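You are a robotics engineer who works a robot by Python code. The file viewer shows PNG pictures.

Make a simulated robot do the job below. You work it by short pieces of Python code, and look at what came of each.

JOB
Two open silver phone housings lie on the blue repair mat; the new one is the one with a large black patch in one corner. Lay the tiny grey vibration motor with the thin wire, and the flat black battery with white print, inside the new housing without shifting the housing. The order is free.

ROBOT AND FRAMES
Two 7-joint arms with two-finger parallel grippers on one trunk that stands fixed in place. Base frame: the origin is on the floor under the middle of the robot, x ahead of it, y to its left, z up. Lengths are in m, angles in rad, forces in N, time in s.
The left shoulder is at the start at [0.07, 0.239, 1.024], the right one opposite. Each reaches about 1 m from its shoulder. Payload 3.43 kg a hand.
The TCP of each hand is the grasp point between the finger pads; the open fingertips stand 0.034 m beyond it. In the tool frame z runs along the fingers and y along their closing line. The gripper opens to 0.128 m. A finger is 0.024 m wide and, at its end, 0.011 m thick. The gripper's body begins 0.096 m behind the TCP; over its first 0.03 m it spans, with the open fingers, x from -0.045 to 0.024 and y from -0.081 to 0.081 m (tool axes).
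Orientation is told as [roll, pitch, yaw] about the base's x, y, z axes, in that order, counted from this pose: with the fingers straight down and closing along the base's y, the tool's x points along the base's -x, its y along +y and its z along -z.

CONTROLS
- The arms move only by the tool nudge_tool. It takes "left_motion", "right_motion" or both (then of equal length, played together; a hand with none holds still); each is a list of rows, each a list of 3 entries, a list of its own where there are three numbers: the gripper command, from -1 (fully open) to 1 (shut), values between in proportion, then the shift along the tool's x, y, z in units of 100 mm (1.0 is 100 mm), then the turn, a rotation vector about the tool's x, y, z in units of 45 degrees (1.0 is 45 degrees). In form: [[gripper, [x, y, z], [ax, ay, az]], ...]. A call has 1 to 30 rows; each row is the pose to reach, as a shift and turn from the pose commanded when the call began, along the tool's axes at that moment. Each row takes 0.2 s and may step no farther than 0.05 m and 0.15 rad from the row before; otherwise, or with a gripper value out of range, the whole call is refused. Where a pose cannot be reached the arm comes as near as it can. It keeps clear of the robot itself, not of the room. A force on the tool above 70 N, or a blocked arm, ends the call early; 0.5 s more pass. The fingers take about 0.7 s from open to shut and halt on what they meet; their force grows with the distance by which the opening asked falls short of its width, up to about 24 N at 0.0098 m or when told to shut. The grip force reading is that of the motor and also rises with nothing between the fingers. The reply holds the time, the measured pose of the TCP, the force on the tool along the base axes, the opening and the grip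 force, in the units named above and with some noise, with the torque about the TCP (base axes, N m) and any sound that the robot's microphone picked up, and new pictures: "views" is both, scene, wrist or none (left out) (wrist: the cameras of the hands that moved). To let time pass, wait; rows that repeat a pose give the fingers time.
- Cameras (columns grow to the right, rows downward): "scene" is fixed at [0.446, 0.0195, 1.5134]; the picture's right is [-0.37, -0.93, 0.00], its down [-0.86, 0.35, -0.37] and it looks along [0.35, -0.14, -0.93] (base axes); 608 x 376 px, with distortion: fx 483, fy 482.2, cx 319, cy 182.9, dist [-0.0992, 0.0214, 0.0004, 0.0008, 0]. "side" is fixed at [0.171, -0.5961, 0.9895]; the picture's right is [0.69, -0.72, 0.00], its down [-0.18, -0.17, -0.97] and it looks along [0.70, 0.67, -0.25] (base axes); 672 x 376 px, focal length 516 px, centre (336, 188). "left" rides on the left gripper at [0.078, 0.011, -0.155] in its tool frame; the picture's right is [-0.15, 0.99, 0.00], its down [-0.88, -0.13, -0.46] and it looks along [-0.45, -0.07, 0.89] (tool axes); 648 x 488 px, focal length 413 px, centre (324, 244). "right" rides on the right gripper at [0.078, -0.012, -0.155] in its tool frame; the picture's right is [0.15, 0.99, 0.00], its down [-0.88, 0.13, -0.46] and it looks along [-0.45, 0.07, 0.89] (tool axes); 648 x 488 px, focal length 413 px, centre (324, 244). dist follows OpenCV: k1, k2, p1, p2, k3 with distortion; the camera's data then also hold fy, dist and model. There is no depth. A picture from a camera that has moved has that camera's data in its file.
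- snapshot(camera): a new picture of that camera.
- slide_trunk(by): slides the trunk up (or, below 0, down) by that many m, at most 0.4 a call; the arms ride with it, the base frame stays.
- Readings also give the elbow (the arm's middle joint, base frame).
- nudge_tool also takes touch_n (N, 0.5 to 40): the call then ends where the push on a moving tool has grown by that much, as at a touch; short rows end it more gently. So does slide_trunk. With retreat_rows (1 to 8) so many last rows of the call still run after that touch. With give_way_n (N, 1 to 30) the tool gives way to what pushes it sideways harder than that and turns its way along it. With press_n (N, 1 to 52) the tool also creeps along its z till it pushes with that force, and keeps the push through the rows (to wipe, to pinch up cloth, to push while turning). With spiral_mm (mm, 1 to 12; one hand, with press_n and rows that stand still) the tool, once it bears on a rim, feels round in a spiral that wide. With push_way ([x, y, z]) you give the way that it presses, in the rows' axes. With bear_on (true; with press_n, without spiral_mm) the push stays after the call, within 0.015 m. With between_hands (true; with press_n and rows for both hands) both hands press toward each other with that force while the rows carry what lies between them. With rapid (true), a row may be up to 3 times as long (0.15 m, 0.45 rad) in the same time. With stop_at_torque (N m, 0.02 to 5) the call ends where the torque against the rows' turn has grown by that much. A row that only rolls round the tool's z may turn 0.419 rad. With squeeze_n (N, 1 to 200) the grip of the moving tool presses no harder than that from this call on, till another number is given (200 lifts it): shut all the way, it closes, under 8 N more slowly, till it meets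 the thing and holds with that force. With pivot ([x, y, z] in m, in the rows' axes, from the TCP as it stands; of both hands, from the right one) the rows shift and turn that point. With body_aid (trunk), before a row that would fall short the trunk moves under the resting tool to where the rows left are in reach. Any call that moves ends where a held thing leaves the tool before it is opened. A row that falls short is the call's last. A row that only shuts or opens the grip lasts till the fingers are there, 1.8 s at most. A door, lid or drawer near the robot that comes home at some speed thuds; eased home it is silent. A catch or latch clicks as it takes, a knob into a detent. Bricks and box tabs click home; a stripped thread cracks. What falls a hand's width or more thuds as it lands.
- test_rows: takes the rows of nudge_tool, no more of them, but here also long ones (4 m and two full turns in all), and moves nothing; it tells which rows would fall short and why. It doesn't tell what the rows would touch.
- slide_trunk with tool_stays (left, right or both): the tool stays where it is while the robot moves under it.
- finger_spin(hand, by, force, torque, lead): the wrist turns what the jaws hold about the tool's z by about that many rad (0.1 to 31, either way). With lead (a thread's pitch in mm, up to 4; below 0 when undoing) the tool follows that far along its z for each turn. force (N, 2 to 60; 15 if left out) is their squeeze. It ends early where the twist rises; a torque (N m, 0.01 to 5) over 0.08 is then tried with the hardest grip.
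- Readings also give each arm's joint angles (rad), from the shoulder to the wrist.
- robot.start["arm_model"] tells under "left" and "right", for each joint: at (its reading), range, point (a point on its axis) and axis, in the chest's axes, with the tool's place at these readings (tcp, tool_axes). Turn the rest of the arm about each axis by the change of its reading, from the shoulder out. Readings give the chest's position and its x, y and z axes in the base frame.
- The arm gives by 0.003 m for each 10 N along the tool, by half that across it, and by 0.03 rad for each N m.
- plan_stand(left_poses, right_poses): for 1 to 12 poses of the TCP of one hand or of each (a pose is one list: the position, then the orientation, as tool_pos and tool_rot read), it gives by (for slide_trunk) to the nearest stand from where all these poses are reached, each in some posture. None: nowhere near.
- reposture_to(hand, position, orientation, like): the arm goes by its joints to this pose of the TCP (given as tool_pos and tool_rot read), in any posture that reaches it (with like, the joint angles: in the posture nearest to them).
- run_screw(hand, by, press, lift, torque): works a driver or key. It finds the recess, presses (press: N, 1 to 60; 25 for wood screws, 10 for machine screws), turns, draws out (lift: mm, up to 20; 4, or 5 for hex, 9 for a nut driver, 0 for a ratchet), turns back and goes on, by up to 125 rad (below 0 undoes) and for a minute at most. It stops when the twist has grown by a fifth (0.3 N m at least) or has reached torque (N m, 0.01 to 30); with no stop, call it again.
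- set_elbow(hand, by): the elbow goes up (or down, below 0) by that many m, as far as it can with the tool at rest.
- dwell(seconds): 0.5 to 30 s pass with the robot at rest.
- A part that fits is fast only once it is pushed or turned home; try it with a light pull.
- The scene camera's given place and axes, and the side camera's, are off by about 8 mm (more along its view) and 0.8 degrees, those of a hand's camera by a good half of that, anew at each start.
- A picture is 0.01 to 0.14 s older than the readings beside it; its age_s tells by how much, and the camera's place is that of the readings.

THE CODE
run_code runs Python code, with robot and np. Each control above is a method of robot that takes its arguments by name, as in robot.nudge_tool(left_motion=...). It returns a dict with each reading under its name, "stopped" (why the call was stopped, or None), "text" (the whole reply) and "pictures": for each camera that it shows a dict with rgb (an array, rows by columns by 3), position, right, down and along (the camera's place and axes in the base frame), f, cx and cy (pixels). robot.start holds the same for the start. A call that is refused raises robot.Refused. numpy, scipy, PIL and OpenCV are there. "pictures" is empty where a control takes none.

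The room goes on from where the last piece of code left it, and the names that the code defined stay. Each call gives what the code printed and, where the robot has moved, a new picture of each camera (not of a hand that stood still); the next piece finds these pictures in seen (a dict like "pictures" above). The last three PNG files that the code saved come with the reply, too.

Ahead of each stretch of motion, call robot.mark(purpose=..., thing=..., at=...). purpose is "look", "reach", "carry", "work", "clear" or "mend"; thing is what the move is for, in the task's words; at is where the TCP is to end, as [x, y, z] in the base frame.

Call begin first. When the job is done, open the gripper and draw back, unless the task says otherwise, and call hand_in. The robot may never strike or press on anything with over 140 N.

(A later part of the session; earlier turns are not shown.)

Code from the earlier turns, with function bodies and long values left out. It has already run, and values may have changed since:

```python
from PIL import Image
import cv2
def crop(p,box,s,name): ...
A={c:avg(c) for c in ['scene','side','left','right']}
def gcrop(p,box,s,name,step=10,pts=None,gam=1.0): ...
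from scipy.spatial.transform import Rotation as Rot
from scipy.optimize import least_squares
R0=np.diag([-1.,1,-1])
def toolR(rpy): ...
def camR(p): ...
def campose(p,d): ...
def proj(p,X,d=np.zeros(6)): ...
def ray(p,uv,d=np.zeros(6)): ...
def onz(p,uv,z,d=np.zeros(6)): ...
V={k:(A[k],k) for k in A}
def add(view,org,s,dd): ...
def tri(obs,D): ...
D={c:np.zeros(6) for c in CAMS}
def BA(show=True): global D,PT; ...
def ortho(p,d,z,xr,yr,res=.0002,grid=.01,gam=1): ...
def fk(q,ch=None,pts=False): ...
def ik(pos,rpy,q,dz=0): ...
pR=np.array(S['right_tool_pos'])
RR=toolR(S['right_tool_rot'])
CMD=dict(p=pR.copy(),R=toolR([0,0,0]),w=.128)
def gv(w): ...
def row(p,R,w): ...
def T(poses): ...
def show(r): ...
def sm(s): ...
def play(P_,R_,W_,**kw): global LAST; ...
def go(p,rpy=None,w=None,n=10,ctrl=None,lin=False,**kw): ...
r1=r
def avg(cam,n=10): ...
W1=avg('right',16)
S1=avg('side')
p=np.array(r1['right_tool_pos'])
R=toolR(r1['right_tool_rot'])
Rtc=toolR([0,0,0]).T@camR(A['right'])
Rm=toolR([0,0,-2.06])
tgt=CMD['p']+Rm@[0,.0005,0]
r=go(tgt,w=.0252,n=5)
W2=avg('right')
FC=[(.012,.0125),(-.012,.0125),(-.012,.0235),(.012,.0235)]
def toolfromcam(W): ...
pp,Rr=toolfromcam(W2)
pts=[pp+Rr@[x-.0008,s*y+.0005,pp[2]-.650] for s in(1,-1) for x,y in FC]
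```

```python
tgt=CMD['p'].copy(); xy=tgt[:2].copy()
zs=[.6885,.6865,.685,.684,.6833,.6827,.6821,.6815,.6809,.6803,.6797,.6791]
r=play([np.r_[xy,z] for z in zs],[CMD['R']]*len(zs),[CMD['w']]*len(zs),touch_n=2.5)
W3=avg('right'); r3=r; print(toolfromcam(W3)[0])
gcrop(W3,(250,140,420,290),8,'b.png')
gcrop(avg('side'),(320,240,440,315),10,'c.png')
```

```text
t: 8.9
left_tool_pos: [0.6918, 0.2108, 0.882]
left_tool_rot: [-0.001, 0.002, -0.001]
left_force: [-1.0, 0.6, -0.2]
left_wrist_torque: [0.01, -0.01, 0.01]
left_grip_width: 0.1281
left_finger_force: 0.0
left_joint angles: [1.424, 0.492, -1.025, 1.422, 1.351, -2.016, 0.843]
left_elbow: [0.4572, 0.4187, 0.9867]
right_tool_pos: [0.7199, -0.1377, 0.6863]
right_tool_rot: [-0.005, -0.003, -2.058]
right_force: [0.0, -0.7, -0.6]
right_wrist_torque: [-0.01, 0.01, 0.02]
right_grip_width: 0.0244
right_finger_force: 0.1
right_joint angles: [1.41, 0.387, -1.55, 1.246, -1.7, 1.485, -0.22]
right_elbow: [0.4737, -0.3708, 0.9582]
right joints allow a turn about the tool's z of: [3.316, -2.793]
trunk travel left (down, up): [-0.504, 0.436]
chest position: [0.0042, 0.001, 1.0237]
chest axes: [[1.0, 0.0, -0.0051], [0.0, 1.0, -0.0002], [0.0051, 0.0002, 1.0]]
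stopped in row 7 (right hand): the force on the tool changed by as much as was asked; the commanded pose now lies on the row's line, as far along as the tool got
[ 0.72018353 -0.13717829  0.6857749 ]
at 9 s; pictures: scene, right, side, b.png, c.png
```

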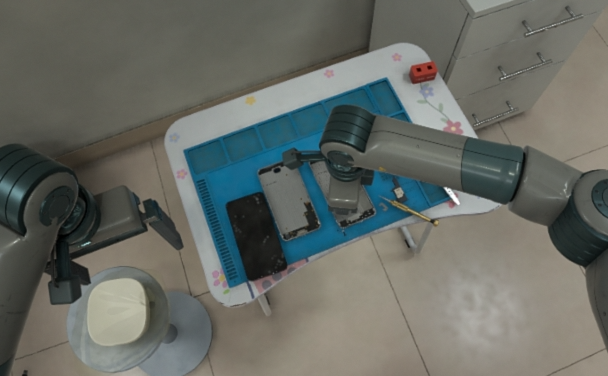

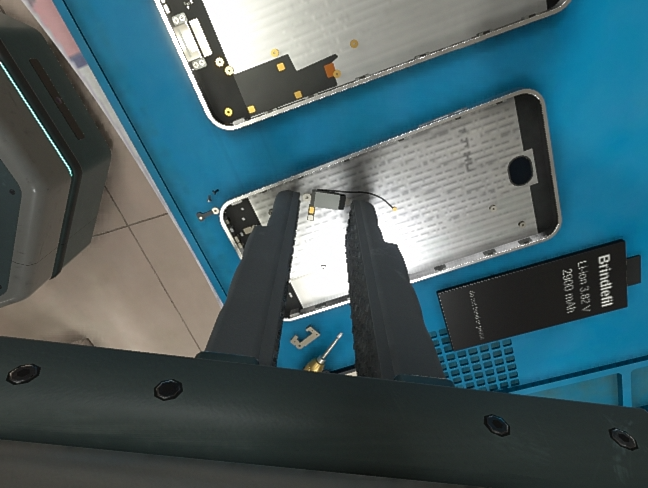

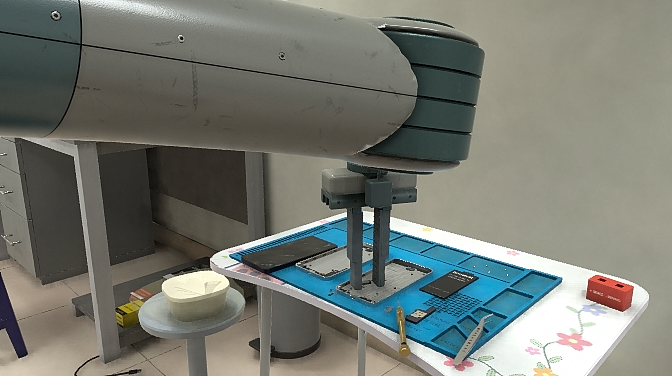

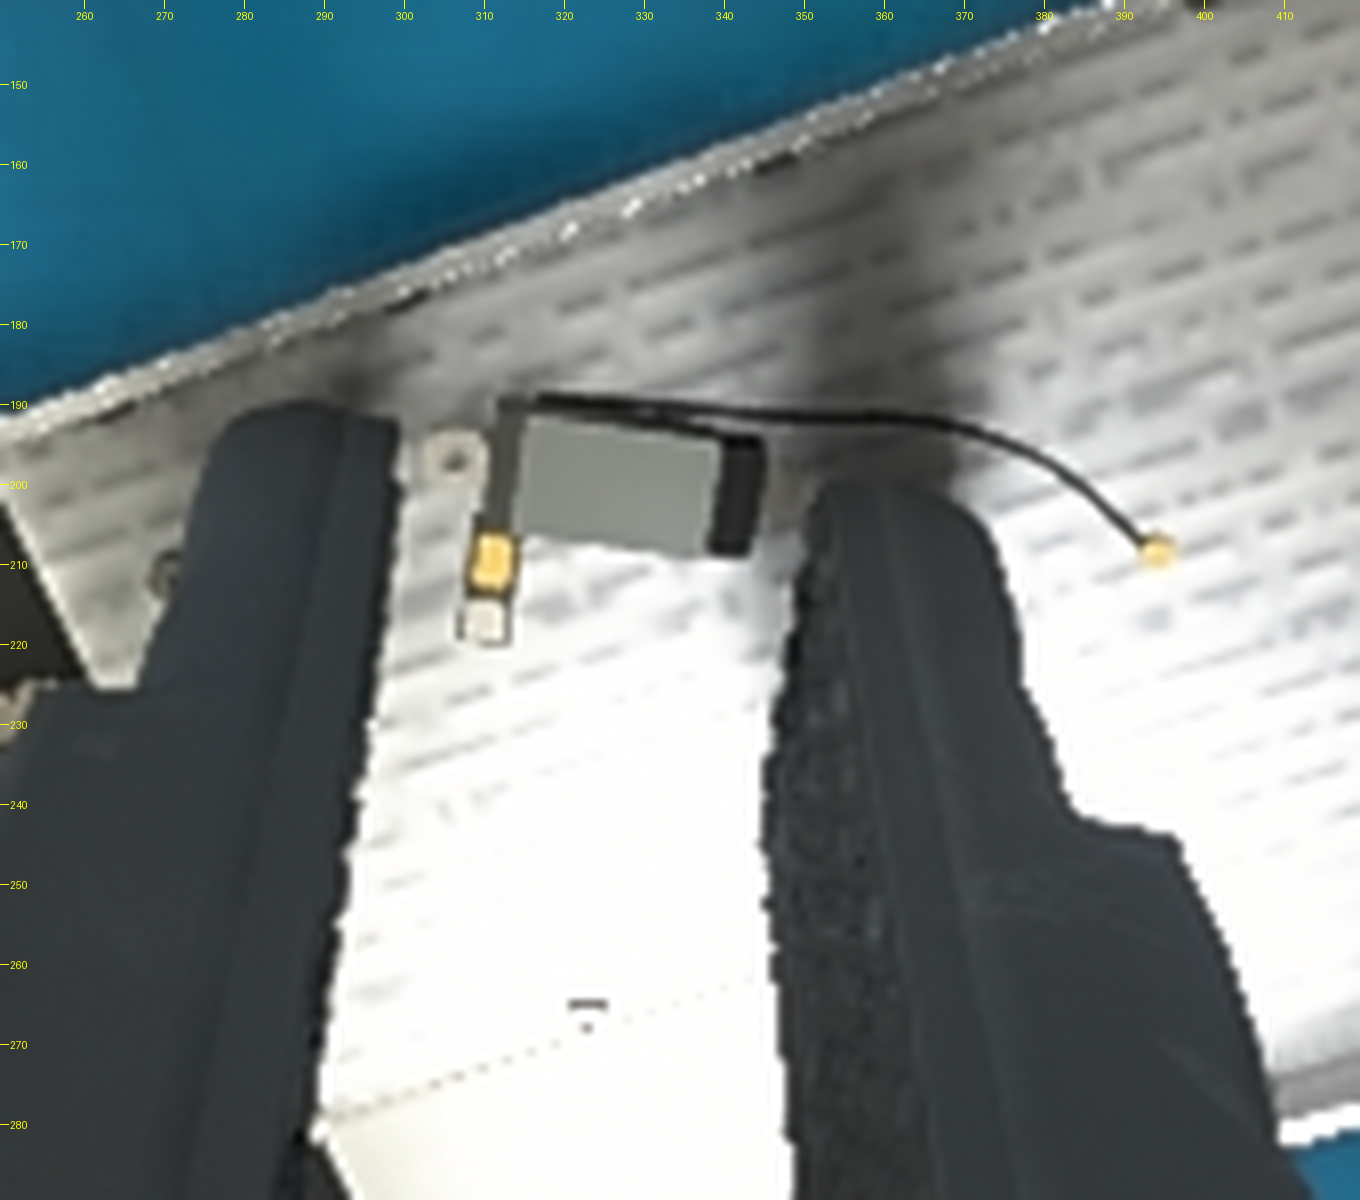

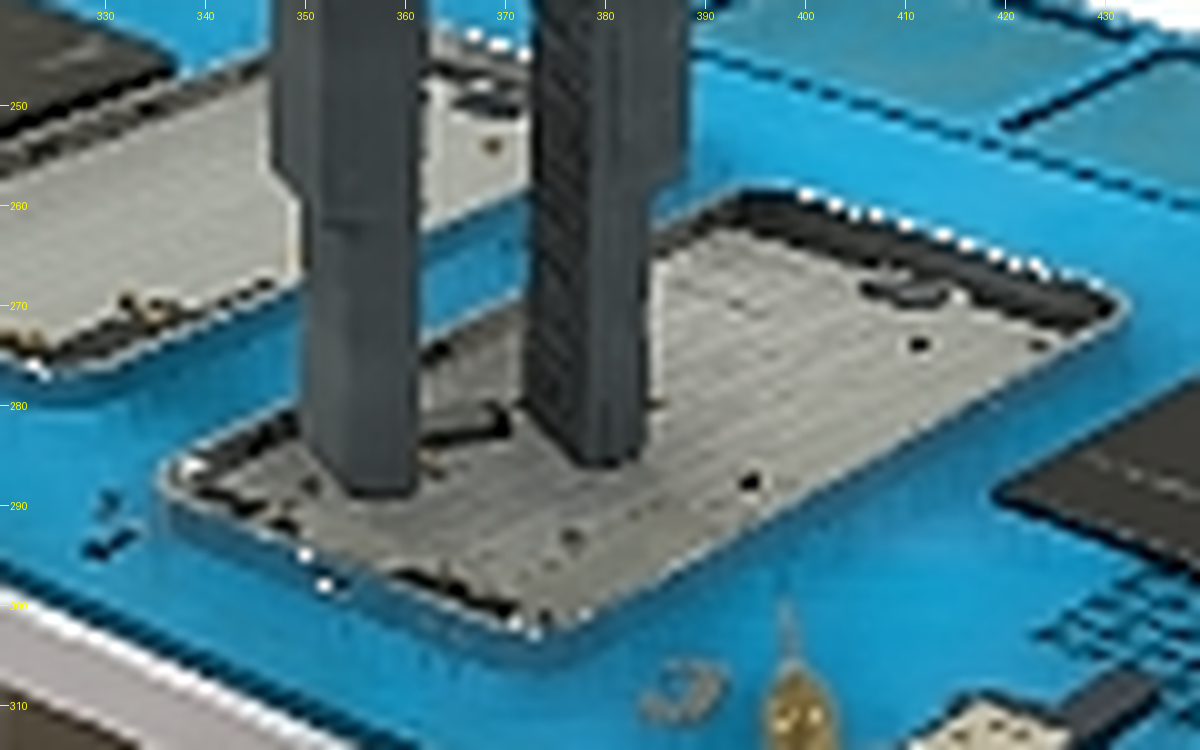

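```python
def align(Wa,Wb,zplane=.6485,mask_fn=None):
    # pose of picture Wb from matches with Wa, on near-flat ground
    ga=cv2.cvtColor(Wa['rgb'],cv2.COLOR_RGB2GRAY);gb=cv2.cvtColor(Wb['rgb'],cv2.COLOR_RGB2GRAY)
    out={}
    for n in['boss1','boss4','pad','ocam','ob3','ob5','wend','mgold','mc','bFL','bFR','bNL','bNR','sd']:
        X=PT[n]; res=.0002
        def patch(W,h):
            g=np.arange(-h,h+1)*res; a,b=np.meshgrid(g,g,indexing='ij')
            uv=proj(W,np.c_[X[0]+a.ravel(),X[1]+b.ravel(),np.full(a.size,X[2])],D['right']).reshape(a.shape+(2,)).astype(np.float32)-.5
            return cv2.remap(W['rgb'],uv[...,0],uv[...,1],cv2.INTER_CUBIC)
        h=45 if n in('ocam','mc') else 16
        m=cv2.matchTemplate(patch(Wb,h+15),patch(Wa,h),cv2.TM_CCOEFF_NORMED); i,j=np.unravel_index(m.argmax(),m.shape)
        if m.max()>.8: out[n]=proj(Wb,X+[(i-15)*res,(j-15)*res,0],D['right'])[0]
    s=least_squares(lambda d:np.r_[np.concatenate([(proj(Wb,PT[n],D['right']+d)[0]-uv)/.25 for n,uv in out.items()]),d/np.array([.001]*3+[.003]*3)],np.zeros(6),x_scale=.001,loss='soft_l1')
    print(len(out),s.x.round(4),np.abs(s.fun).max()); return D['right']+s.x
c1,R1=campose(W1,D['right']); p1,T1=toolfromcam(W1)
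for W in(W2,W3):
    d=align(W1,W); c,R=campose(W,d); print('tcp',c+R@R1.T@(p1-c1),Rot.from_matrix(R@R1.T@T1@R0.T).as_euler('xyz'))
d3=d; tcp3=c+R@R1.T@(p1-c1)
def zat(p,uv,xy,d):
    c,v=ray(p,uv,d); t=((np.array(xy[:2])-c[:2])@v[:2])/(v[:2]@v[:2]); return c+v*t
for l,uv in[((.0107,.013),(372.4,280.2)),((-.0123,.013),(378.8,286.7)),((-.0123,-.012),(361.7,289.4))]:
    X=tcp3+Rm@[*l,.034]; print(X,zat(A['side'],uv,X,D['side']))
for l,uv in[((.0107,.0115),(320+570/11,240+268/11)),((-.0123,.0115),(320+637/11,240+341/11)),((-.0123,-.0105),(320+472/11,240+363/11))]:
    X=p1+Rm@[*l,.034]; print(X,zat(A['side'],uv,X,D['side']))
# floor height from printed marks
print(tri([('W1','',np.array([250+588/8,110+1085/8])),('right','',np.array([420+388/8,195+125/8]))],D))
for a,b in[((736,325),(420+958/8,195+352/8)),((447,433),(420+1081/8,195+199/8))]:
    print(tri([('W1','',np.array([170+a[0]/6,a[1]/6])),('right','',np.array(b))],D))
```

```text
14 [0.0001 0.     0.001  0.0011 0.0007 0.0025] 1.145581819455174
tcp [ 0.72061908 -0.13743012  0.69285665] [-0.00240258 -0.00438602 -2.05681279]
14 [-0.0001  0.0008  0.0003  0.001  -0.0004  0.0006] 1.5986517991123037
tcp [ 0.71979035 -0.13778635  0.68576504] [-0.00353122 -0.00434636 -2.05691901]
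[ 0.73629372 -0.13445038  0.65176504] [ 0.73626651 -0.13441725  0.65196749]
[ 0.72548549 -0.15475265  0.65176504] [ 0.72596049 -0.15534757  0.65168305]
[ 0.7034178  -0.14300457  0.65176504] [ 0.70267888 -0.14214406  0.6509946 ]
[ 0.73526704 -0.13286487  0.67697527] [ 0.73555915 -0.13321927  0.67770491]
[ 0.72445881 -0.15316714  0.67697527] [ 0.72494534 -0.1537732   0.67657205]
[ 0.70503925 -0.14282883  0.67697527] [ 0.70460496 -0.14232103  0.6763772 ]
[ 0.70973195 -0.16617363  0.64767989]
[ 0.73239186 -0.06570791  0.64300869]
[ 0.70561724 -0.06343717  0.64969127]
at 9 s; pictures: none, as the robot has not moved
```

```python
CMD['p']=np.r_[xy,.6849]
zs=[.6841,.6834,.6829,.6829,.6829,.6829]
r=play([np.r_[xy,z] for z in zs],[CMD['R']]*len(zs),[CMD['w']]*len(zs),touch_n=10)
print(r['text'])
W4=avg('right'); r4=r
def tcpof(W,ref=None):
    d=align(W1,W); c,R=campose(W,d); t=c+R@R1.T@(p1-c1); print('tcp',t.round(4),Rot.from_matrix(R@R1.T@T1@R0.T).as_euler('xyz').round(4)); return t
tcpof(W4)
gcrop(W4,(250,140,420,290),8,'b.png')
gcrop(avg('side'),(320,240,440,315),10,'c.png')
```

```text
{'stopped': None, 't': 10.3, 'right_tool_pos': [0.7199, -0.137, 0.6833], 'right_tool_rot': [-0.004, -0.003, -2.06], 'right_force': [0.1, -0.1, 1.5], 'right_mean force': [-0.04, -0.61, 1.07], 'right_wrist_torque': [-0.01, -0.04, 0.01], 'right_grip_width': 0.0244, 'right_finger_force': 0.0, 'right_joint angles': [1.407, 0.386, -1.552, 1.244, -1.702, 1.484, -0.22], 'right_elbow': [0.473, -0.3727, 0.9597], 'chest position': [0.0041, 0.0009, 1.0237]}
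t: 10.3
left_tool_pos: [0.6917, 0.2107, 0.8821]
left_tool_rot: [-0.001, 0.002, -0.001]
left_force: [0.9, 0.1, 0.0]
left_mean force: [-0.45, -0.22, 0.07]
left_wrist_torque: [0.03, -0.02, -0.04]
left_grip_width: 0.1281
left_finger_force: 0.2
left_joint angles: [1.424, 0.494, -1.025, 1.422, 1.351, -2.016, 0.843]
left_elbow: [0.4572, 0.4187, 0.9867]
right_tool_pos: [0.7199, -0.137, 0.6833]
right_tool_rot: [-0.004, -0.003, -2.06]
right_force: [0.1, -0.1, 1.5]
right_mean force: [-0.04, -0.61, 1.07]
right_wrist_torque: [-0.01, -0.04, 0.01]
right_grip_width: 0.0244
right_finger_force: 0.0
right_joint angles: [1.407, 0.386, -1.552, 1.244, -1.702, 1.484, -0.22]
right_elbow: [0.473, -0.3727, 0.9597]
right joints allow a turn about the tool's z of: [3.316, -2.793]
trunk travel left (down, up): [-0.504, 0.436]
chest position: [0.0041, 0.0009, 1.0237]
chest axes: [[1.0, -0.0001, -0.0049], [0.0001, 1.0, -0.0002], [0.0049, 0.0002, 1.0]]
14 [ 0.0001 -0.0002 -0.      0.0007 -0.0022 -0.    ] 1.8971890049535887
tcp [ 0.72   -0.137   0.6847] [-0.0044 -0.0034 -2.0584]
at 10 s; pictures: scene, side, b.png, c.png
```

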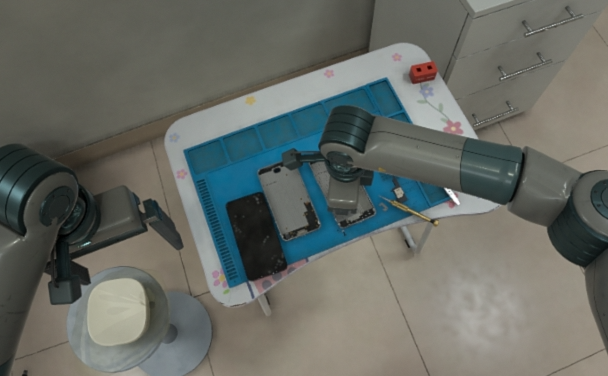

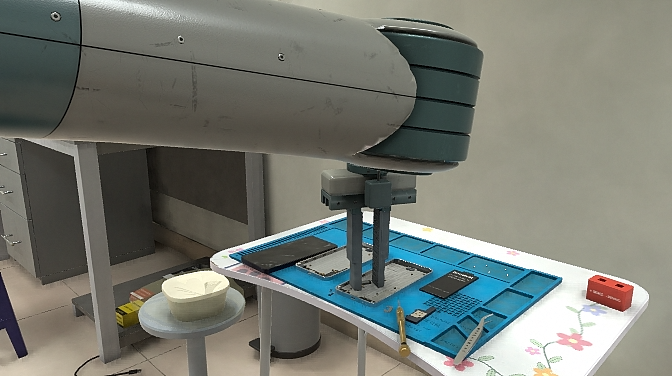

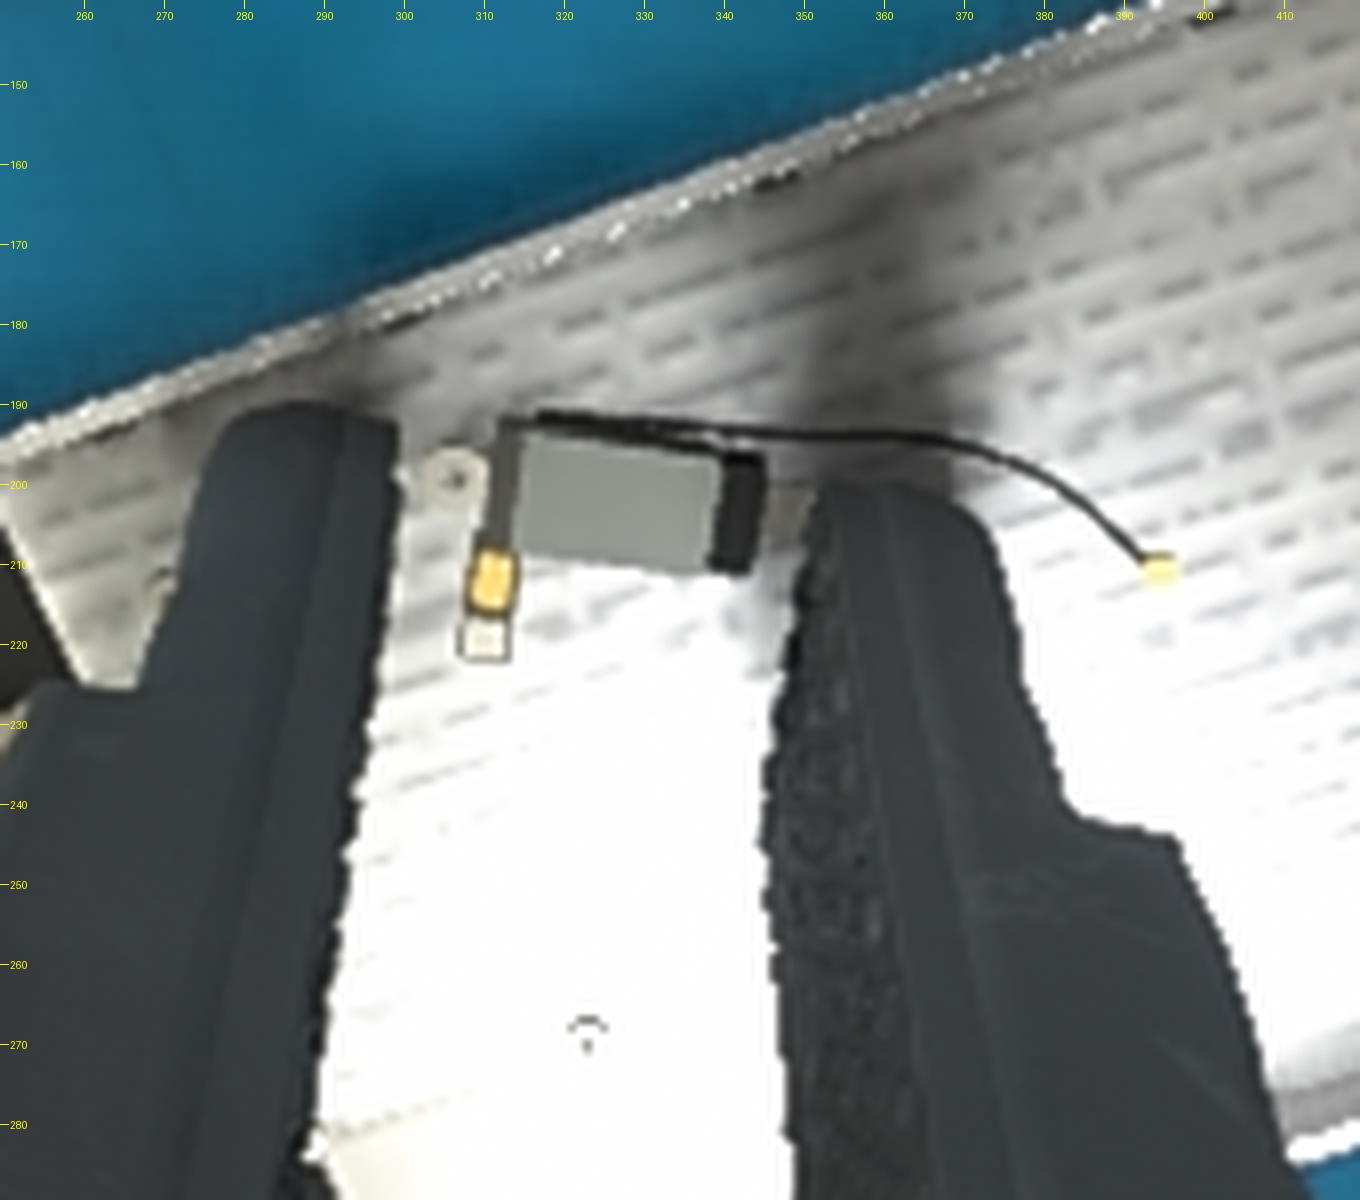

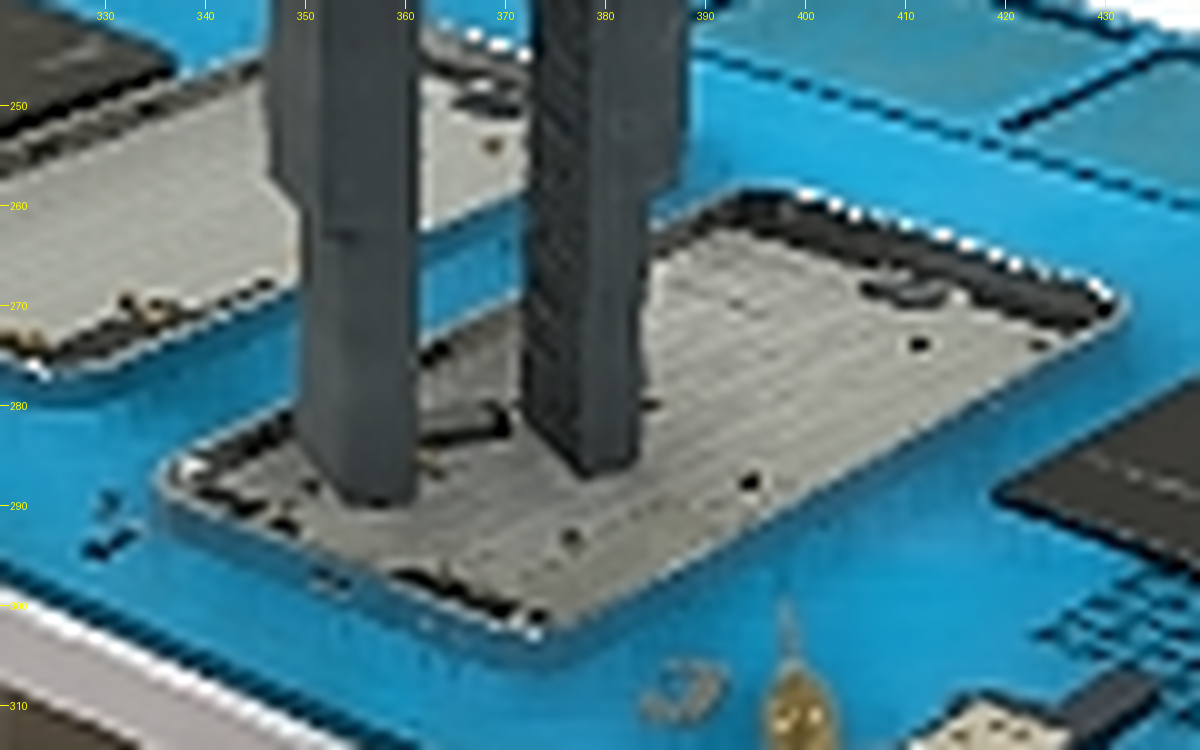

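```python
r=play([np.r_[xy,.6833]]*3,[CMD['R']]*3,[CMD['w'],0,0],squeeze_n=6)
W5=avg('right'); r5=r
gcrop(W5,(250,140,420,290),8,'b.png')
gcrop(avg('side'),(320,240,440,315),10,'c.png')
```

```text
{'stopped': None, 't': 11.2, 'right_tool_pos': [0.7196, -0.1369, 0.6834], 'right_tool_rot': [-0.004, -0.005, -2.058], 'right_force': [-0.5, 0.6, 0.1], 'right_mean force': [-0.27, 0.22, 0.61], 'right_wrist_torque': [0.0, 0.0, -0.03], 'right_grip_width': 0.0203, 'right_finger_force': 5.4, 'right_joint angles': [1.408, 0.386, -1.552, 1.246, -1.702, 1.485, -0.218], 'right_elbow': [0.473, -0.3727, 0.9597], 'chest position': [0.0042, 0.001, 1.0237]}
at 11 s; pictures: scene, right, side, b.png, c.png
```

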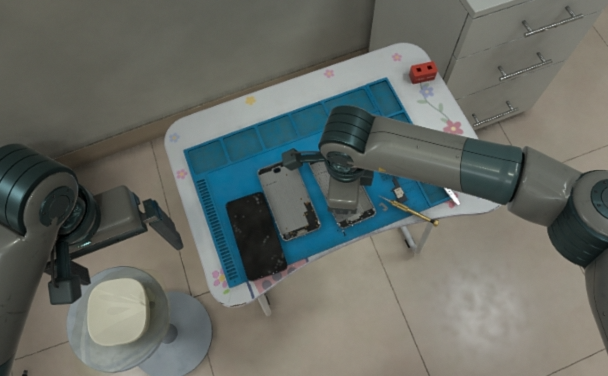

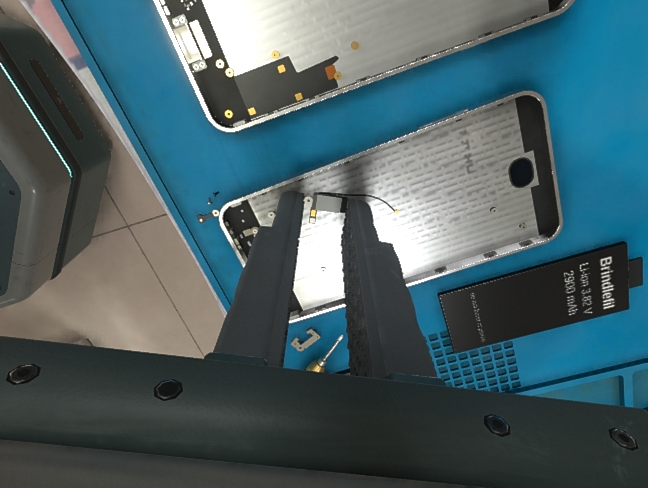

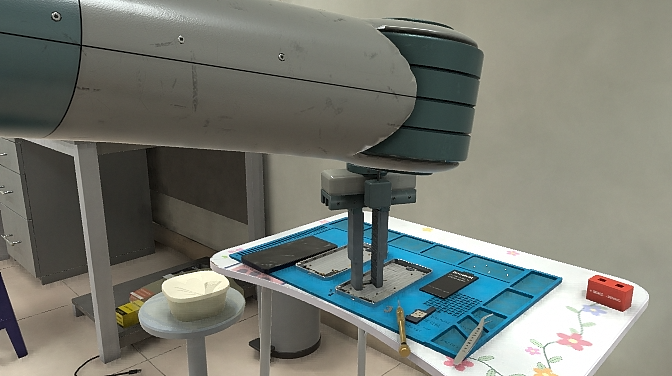

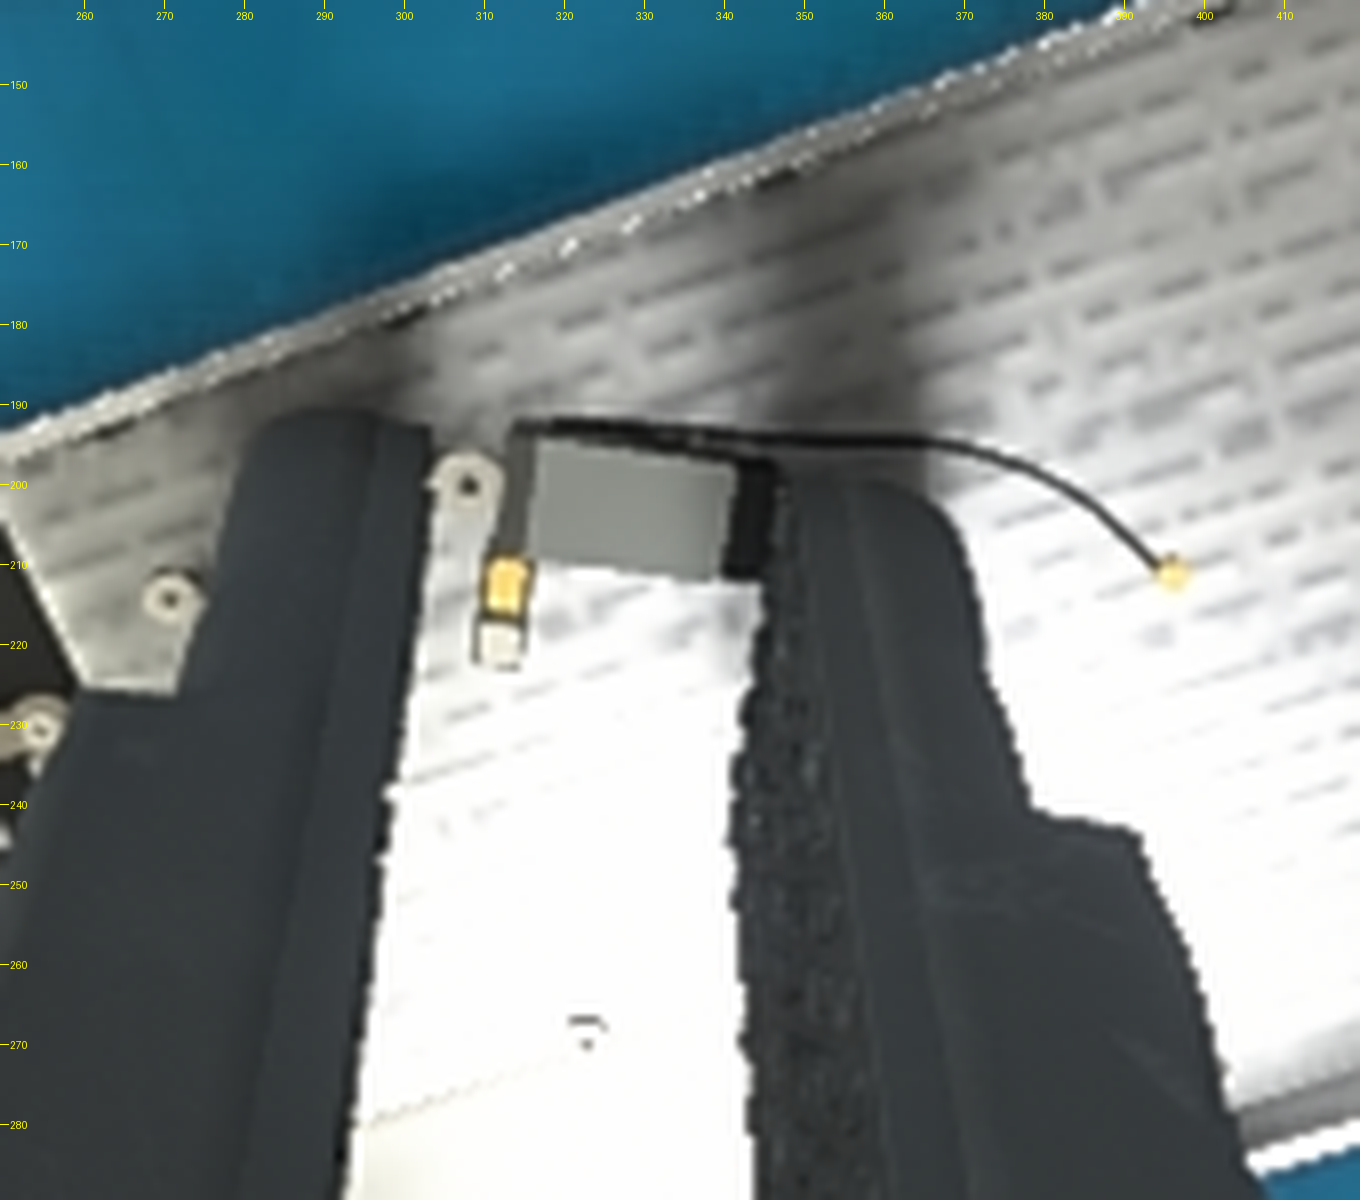

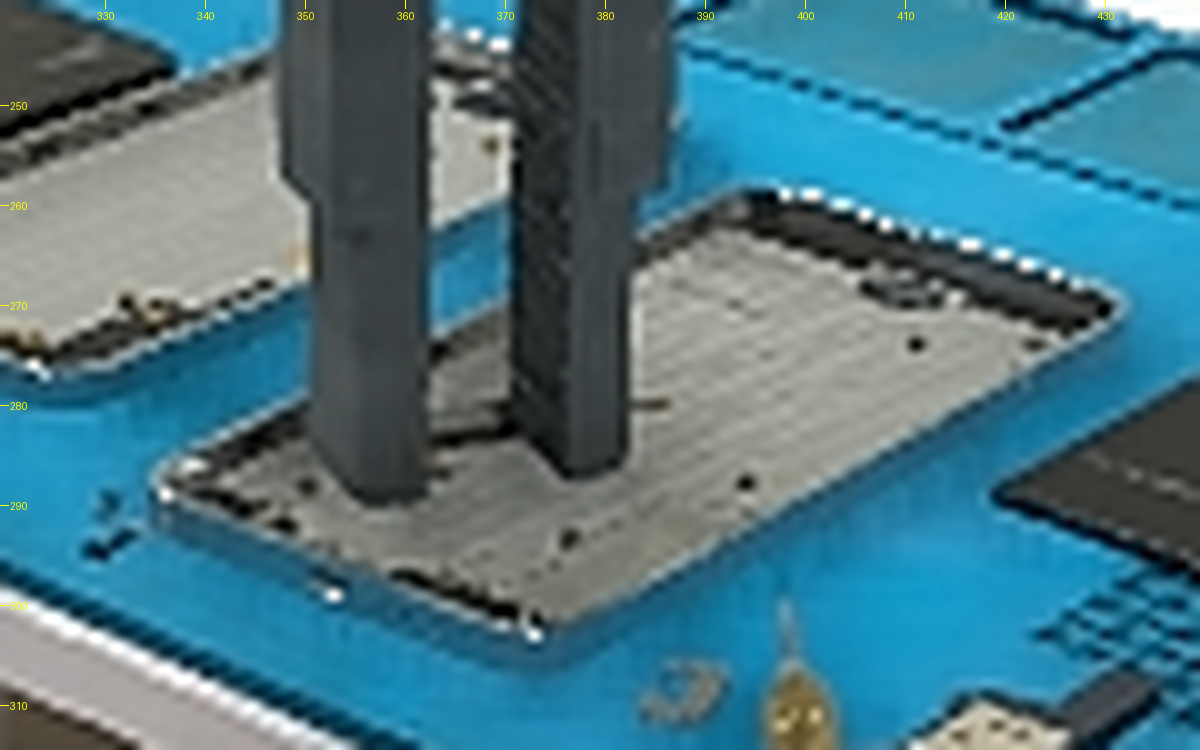

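```python
d5=align(W1,W5); t5=tcpof(W5)
outl=[(432,482),(465,453),(512,423),(600,420),(760,436),(920,436),(1020,460),(1100,510),(1188,570),(1170,592),(1100,520),(1020,470),(920,446),(778,460),(765,582),(640,572),(535,565),(522,668),(474,665),(490,520),(450,508)]
MO=np.array([Rm.T@(onz(W5,(250+X/8,140+Y/8),.6505,d5)-t5) for X,Y in outl])[:,:2]; print((MO*1000).round(1).tolist())
def dens(Q,st=.001):
    o=[]
    for a,b in zip(Q,np.roll(Q,-1,0)):
        n=max(1,int(np.linalg.norm(b-a)/st)); o+=[a+(b-a)*i/n for i in range(n)]
    return np.array(o)
gx,gy=np.meshgrid(np.arange(-.0127,.0114,.002),np.arange(.0102,.0235,.0019))
FI=np.r_[np.c_[gx.ravel(),gy.ravel()+.0005],np.c_[gx.ravel(),-gy.ravel()+.0005]]
gx,gy=np.meshgrid(np.arange(.005,.012,.002),np.arange(-.005,.01,.002))
MD=np.r_[dens(MO),np.c_[gx.ravel(),gy.ravel()]]
B=np.array([(.702,-.0565),(.7045,-.061),(.702,-.027),(.7135,-.022),(.7254,-.0614),(.7577,-.0693),(.747,-.0775),(.6967,-.0765)])
def clr(Q):
    c=min(np.linalg.norm(Q[:,None]-B[None],axis=2).min()-.0017,(-.0108-Q[:,1]).min(),(Q[:,1]+.0822).min(),(Q[:,0]-.692).min())
    m=Q[:,1]>-.057
    if m.any(): c=min(c,(Q[m,0]-.701).min())
    m=Q[:,1]>-.024
    if m.any(): c=min(c,(Q[m,0]-.705).min())
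    return c
res=[]
for yaw in np.arange(-4.7,.35,.1):
    R2=toolR([0,0,yaw])[:2,:2]; M=MD@R2.T;F=FI@R2.T;best=None
    for X in np.arange(.708,.745,.001):
        for Y in np.arange(-.072,-.02,.001):
            Q=M+[X,Y]; m=(Q[:,1]<-.0235)&(Q[:,1]>-.0695); mx=Q[m,0].max() if m.any() else 0
            if best and mx>=best[0]: continue
            if clr(Q)>.001 and clr(F+[X,Y])>.0007: best=(round(mx,4),round(yaw,2),round(X,3),round(Y,3),round(Q[:,0].max(),4))
    if best: print(best)
im=Image.new('RGB',(1500,900))
for i,c in enumerate(['scene','left','right']): im.paste(ortho(A[c],D[c],.6545,(.675,.855),(-.095,.005)),(500*i,0))
im.save('a.png')
```

```text
14 [-0.0005  0.0001  0.0003  0.0024  0.0009  0.0006] 4.477067638833432
14 [-0.0005  0.0001  0.0003  0.0024  0.0009  0.0006] 4.477067638833432
tcp [ 0.7195 -0.137   0.6845] [-1.9000e-03 -1.6000e-03 -2.0572e+00]
[[7.3, -10.5], [9.4, -8.8], [11.8, -6.2], [12.7, -1.0], [13.2, 8.7], [14.6, 18.3], [14.0, 24.5], [11.6, 30.0], [8.5, 36.2], [6.9, 35.4], [10.9, 30.2], [13.4, 24.7], [14.0, 18.4], [11.8, 10.0], [3.8, 10.6], [3.3, 2.9], [2.8, -3.6], [-4.1, -3.4], [-4.4, -6.4], [5.4, -6.7], [5.8, -9.2]]
(np.float64(0.7393), np.float64(-4.7), np.float64(0.73), np.float64(-0.063), np.float64(0.7406))
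(np.float64(0.7423), np.float64(-4.6), np.float64(0.731), np.float64(-0.06), np.float64(0.7423))
(np.float64(0.7448), np.float64(-4.5), np.float64(0.733), np.float64(-0.06), np.float64(0.7448))
(np.float64(0.7392), np.float64(-4.4), np.float64(0.727), np.float64(-0.044), np.float64(0.7392))
(np.float64(0.7405), np.float64(-4.3), np.float64(0.728), np.float64(-0.042), np.float64(0.7405))
(np.float64(0.7407), np.float64(-4.2), np.float64(0.728), np.float64(-0.041), np.float64(0.7407))
(np.float64(0.7408), np.float64(-4.1), np.float64(0.728), np.float64(-0.038), np.float64(0.7408))
(np.float64(0.7398), np.float64(-4.0), np.float64(0.727), np.float64(-0.037), np.float64(0.7398))
(np.float64(0.7489), np.float64(-3.9), np.float64(0.736), np.float64(-0.036), np.float64(0.7489))
(np.float64(0.7461), np.float64(-3.8), np.float64(0.733), np.float64(-0.036), np.float64(0.7461))
(np.float64(0.7463), np.float64(-3.7), np.float64(0.733), np.float64(-0.037), np.float64(0.7463))
(np.float64(0.7453), np.float64(-3.6), np.float64(0.732), np.float64(-0.037), np.float64(0.7453))
(np.float64(0.7412), np.float64(-3.5), np.float64(0.728), np.float64(-0.036), np.float64(0.7412))
(np.float64(0.739), np.float64(-3.4), np.float64(0.726), np.float64(-0.036), np.float64(0.739))
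(np.float64(0.7397), np.float64(-3.3), np.float64(0.727), np.float64(-0.037), np.float64(0.7397))
(np.float64(0.7415), np.float64(-3.2), np.float64(0.728), np.float64(-0.037), np.float64(0.7415))
(np.float64(0.7443), np.float64(-3.1), np.float64(0.729), np.float64(-0.034), np.float64(0.7443))
(np.float64(0.7483), np.float64(-3.0), np.float64(0.731), np.float64(-0.035), np.float64(0.7483))
(np.float64(0.7535), np.float64(-2.9), np.float64(0.734), np.float64(-0.035), np.float64(0.7535))
(np.float64(0.7554), np.float64(-2.8), np.float64(0.734), np.float64(-0.04), np.float64(0.7554))
(np.float64(0.7512), np.float64(-2.7), np.float64(0.728), np.float64(-0.051), np.float64(0.7513))
(np.float64(0.7508), np.float64(-2.6), np.float64(0.726), np.float64(-0.054), np.float64(0.752))
(np.float64(0.7512), np.float64(-2.5), np.float64(0.725), np.float64(-0.056), np.float64(0.7535))
(np.float64(0.7544), np.float64(-2.4), np.float64(0.726), np.float64(-0.056), np.float64(0.7567))
(np.float64(0.7597), np.float64(-2.3), np.float64(0.727), np.float64(-0.047), np.float64(0.7597))
(np.float64(0.7613), np.float64(-2.2), np.float64(0.727), np.float64(-0.044), np.float64(0.7613))
(np.float64(0.7625), np.float64(-2.1), np.float64(0.727), np.float64(-0.053), np.float64(0.7625))
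(np.float64(0.7635), np.float64(-2.0), np.float64(0.727), np.float64(-0.044), np.float64(0.7635))
(np.float64(0.763), np.float64(-1.9), np.float64(0.726), np.float64(-0.048), np.float64(0.763))
(np.float64(0.7632), np.float64(-1.8), np.float64(0.726), np.float64(-0.039), np.float64(0.7632))
(np.float64(0.762), np.float64(-1.7), np.float64(0.725), np.float64(-0.038), np.float64(0.762))
(np.float64(0.7335), np.float64(-1.6), np.float64(0.737), np.float64(-0.026), np.float64(0.7734))
(np.float64(0.7472), np.float64(-1.5), np.float64(0.738), np.float64(-0.028), np.float64(0.7735))
(np.float64(0.7368), np.float64(-1.4), np.float64(0.727), np.float64(-0.036), np.float64(0.7612))
(np.float64(0.7352), np.float64(-1.3), np.float64(0.726), np.float64(-0.039), np.float64(0.7586))
(np.float64(0.7345), np.float64(-1.2), np.float64(0.726), np.float64(-0.04), np.float64(0.7567))
(np.float64(0.7337), np.float64(-1.1), np.float64(0.726), np.float64(-0.042), np.float64(0.7544))
(np.float64(0.7329), np.float64(-1.0), np.float64(0.726), np.float64(-0.039), np.float64(0.7521))
(np.float64(0.7319), np.float64(-0.9), np.float64(0.726), np.float64(-0.041), np.float64(0.7495))
(np.float64(0.7469), np.float64(-0.8), np.float64(0.742), np.float64(-0.044), np.float64(0.7626))
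(np.float64(0.7469), np.float64(-0.7), np.float64(0.743), np.float64(-0.045), np.float64(0.7605))
(np.float64(0.7475), np.float64(-0.4), np.float64(0.745), np.float64(-0.05), np.float64(0.7524))
(np.float64(0.746), np.float64(-0.3), np.float64(0.743), np.float64(-0.051), np.float64(0.7469))
(np.float64(0.7454), np.float64(-0.2), np.float64(0.742), np.float64(-0.049), np.float64(0.7454))
(np.float64(0.7438), np.float64(-0.1), np.float64(0.74), np.float64(-0.052), np.float64(0.7438))
(np.float64(0.7434), np.float64(-0.0), np.float64(0.739), np.float64(-0.049), np.float64(0.7434))
(np.float64(0.743), np.float64(0.1), np.float64(0.738), np.float64(-0.05), np.float64(0.743))
(np.float64(0.7426), np.float64(0.2), np.float64(0.737), np.float64(-0.046), np.float64(0.7426))
(np.float64(0.7421), np.float64(0.3), np.float64(0.736), np.float64(-0.049), np.float64(0.7421))
at 11 s; pictures: a.png
```

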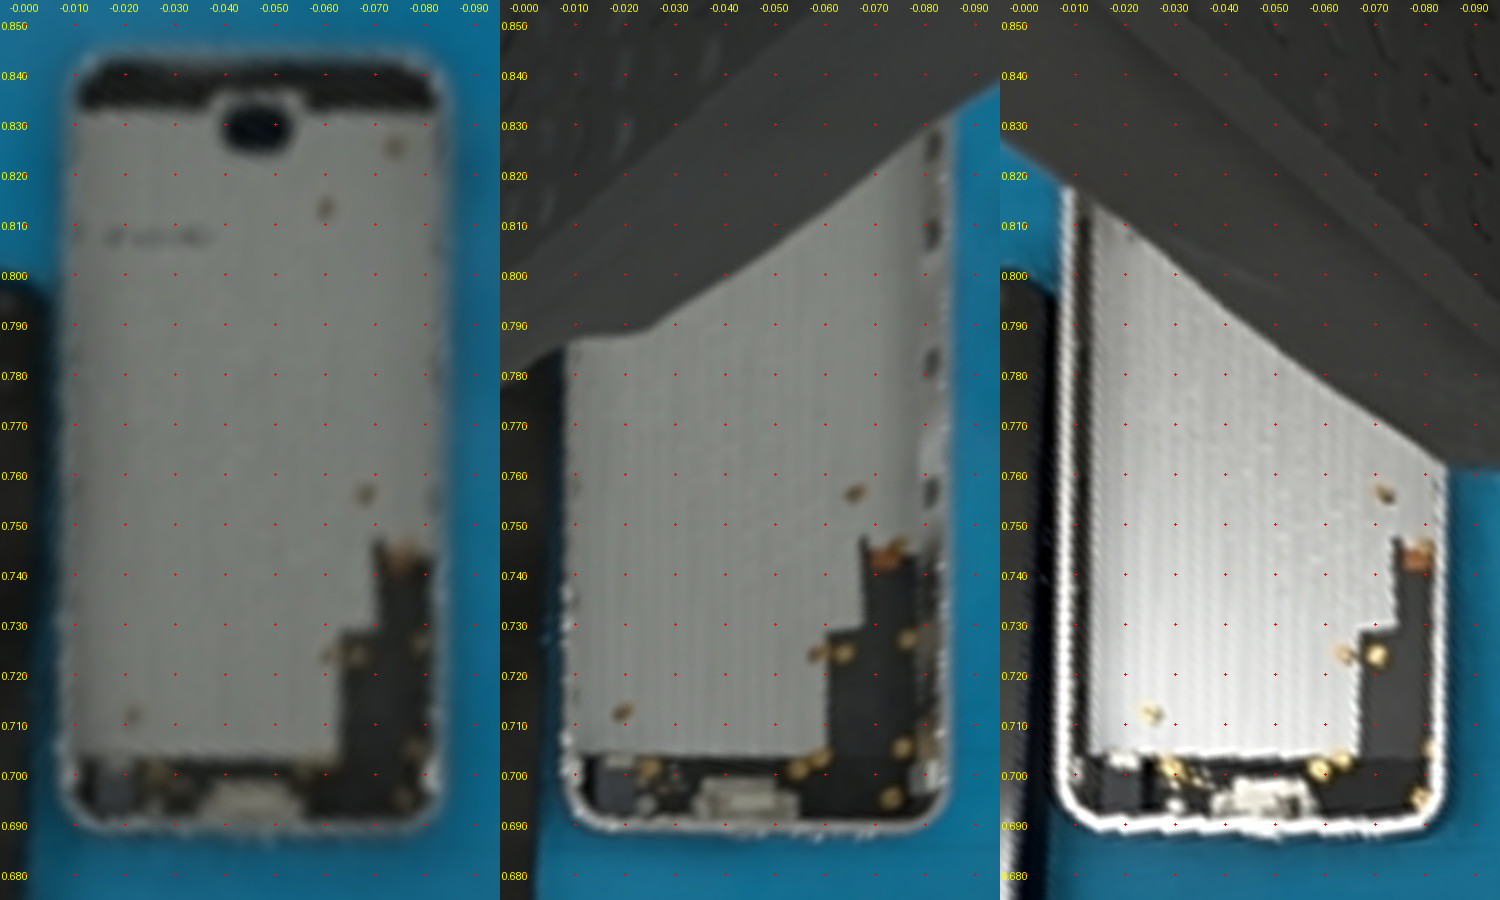

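```python
robot.mark(purpose='carry',thing='vibration motor',at=[.7245,-.0425,.6845])
r=go(np.r_[xy,.699],n=6)
W6=avg('right')
gcrop(W6,(250,140,420,290),8,'b.png')
gcrop(avg('side'),(320,240,440,315),10,'c.png')
```

```text
{'stopped': None, 't': 12.8, 'right_tool_pos': [0.7203, -0.1375, 0.7], 'right_tool_rot': [-0.004, -0.003, -2.06], 'right_force': [-1.1, 0.4, 0.2], 'right_wrist_torque': [-0.03, 0.02, 0.03], 'right_grip_width': 0.0203, 'right_finger_force': 5.2, 'right_joint angles': [1.428, 0.389, -1.545, 1.257, -1.689, 1.504, -0.213], 'right_elbow': [0.4753, -0.3743, 0.9655], 'chest position': [0.0042, 0.0009, 1.0237]}
at 13 s; pictures: scene, right, side, b.png, c.png
```

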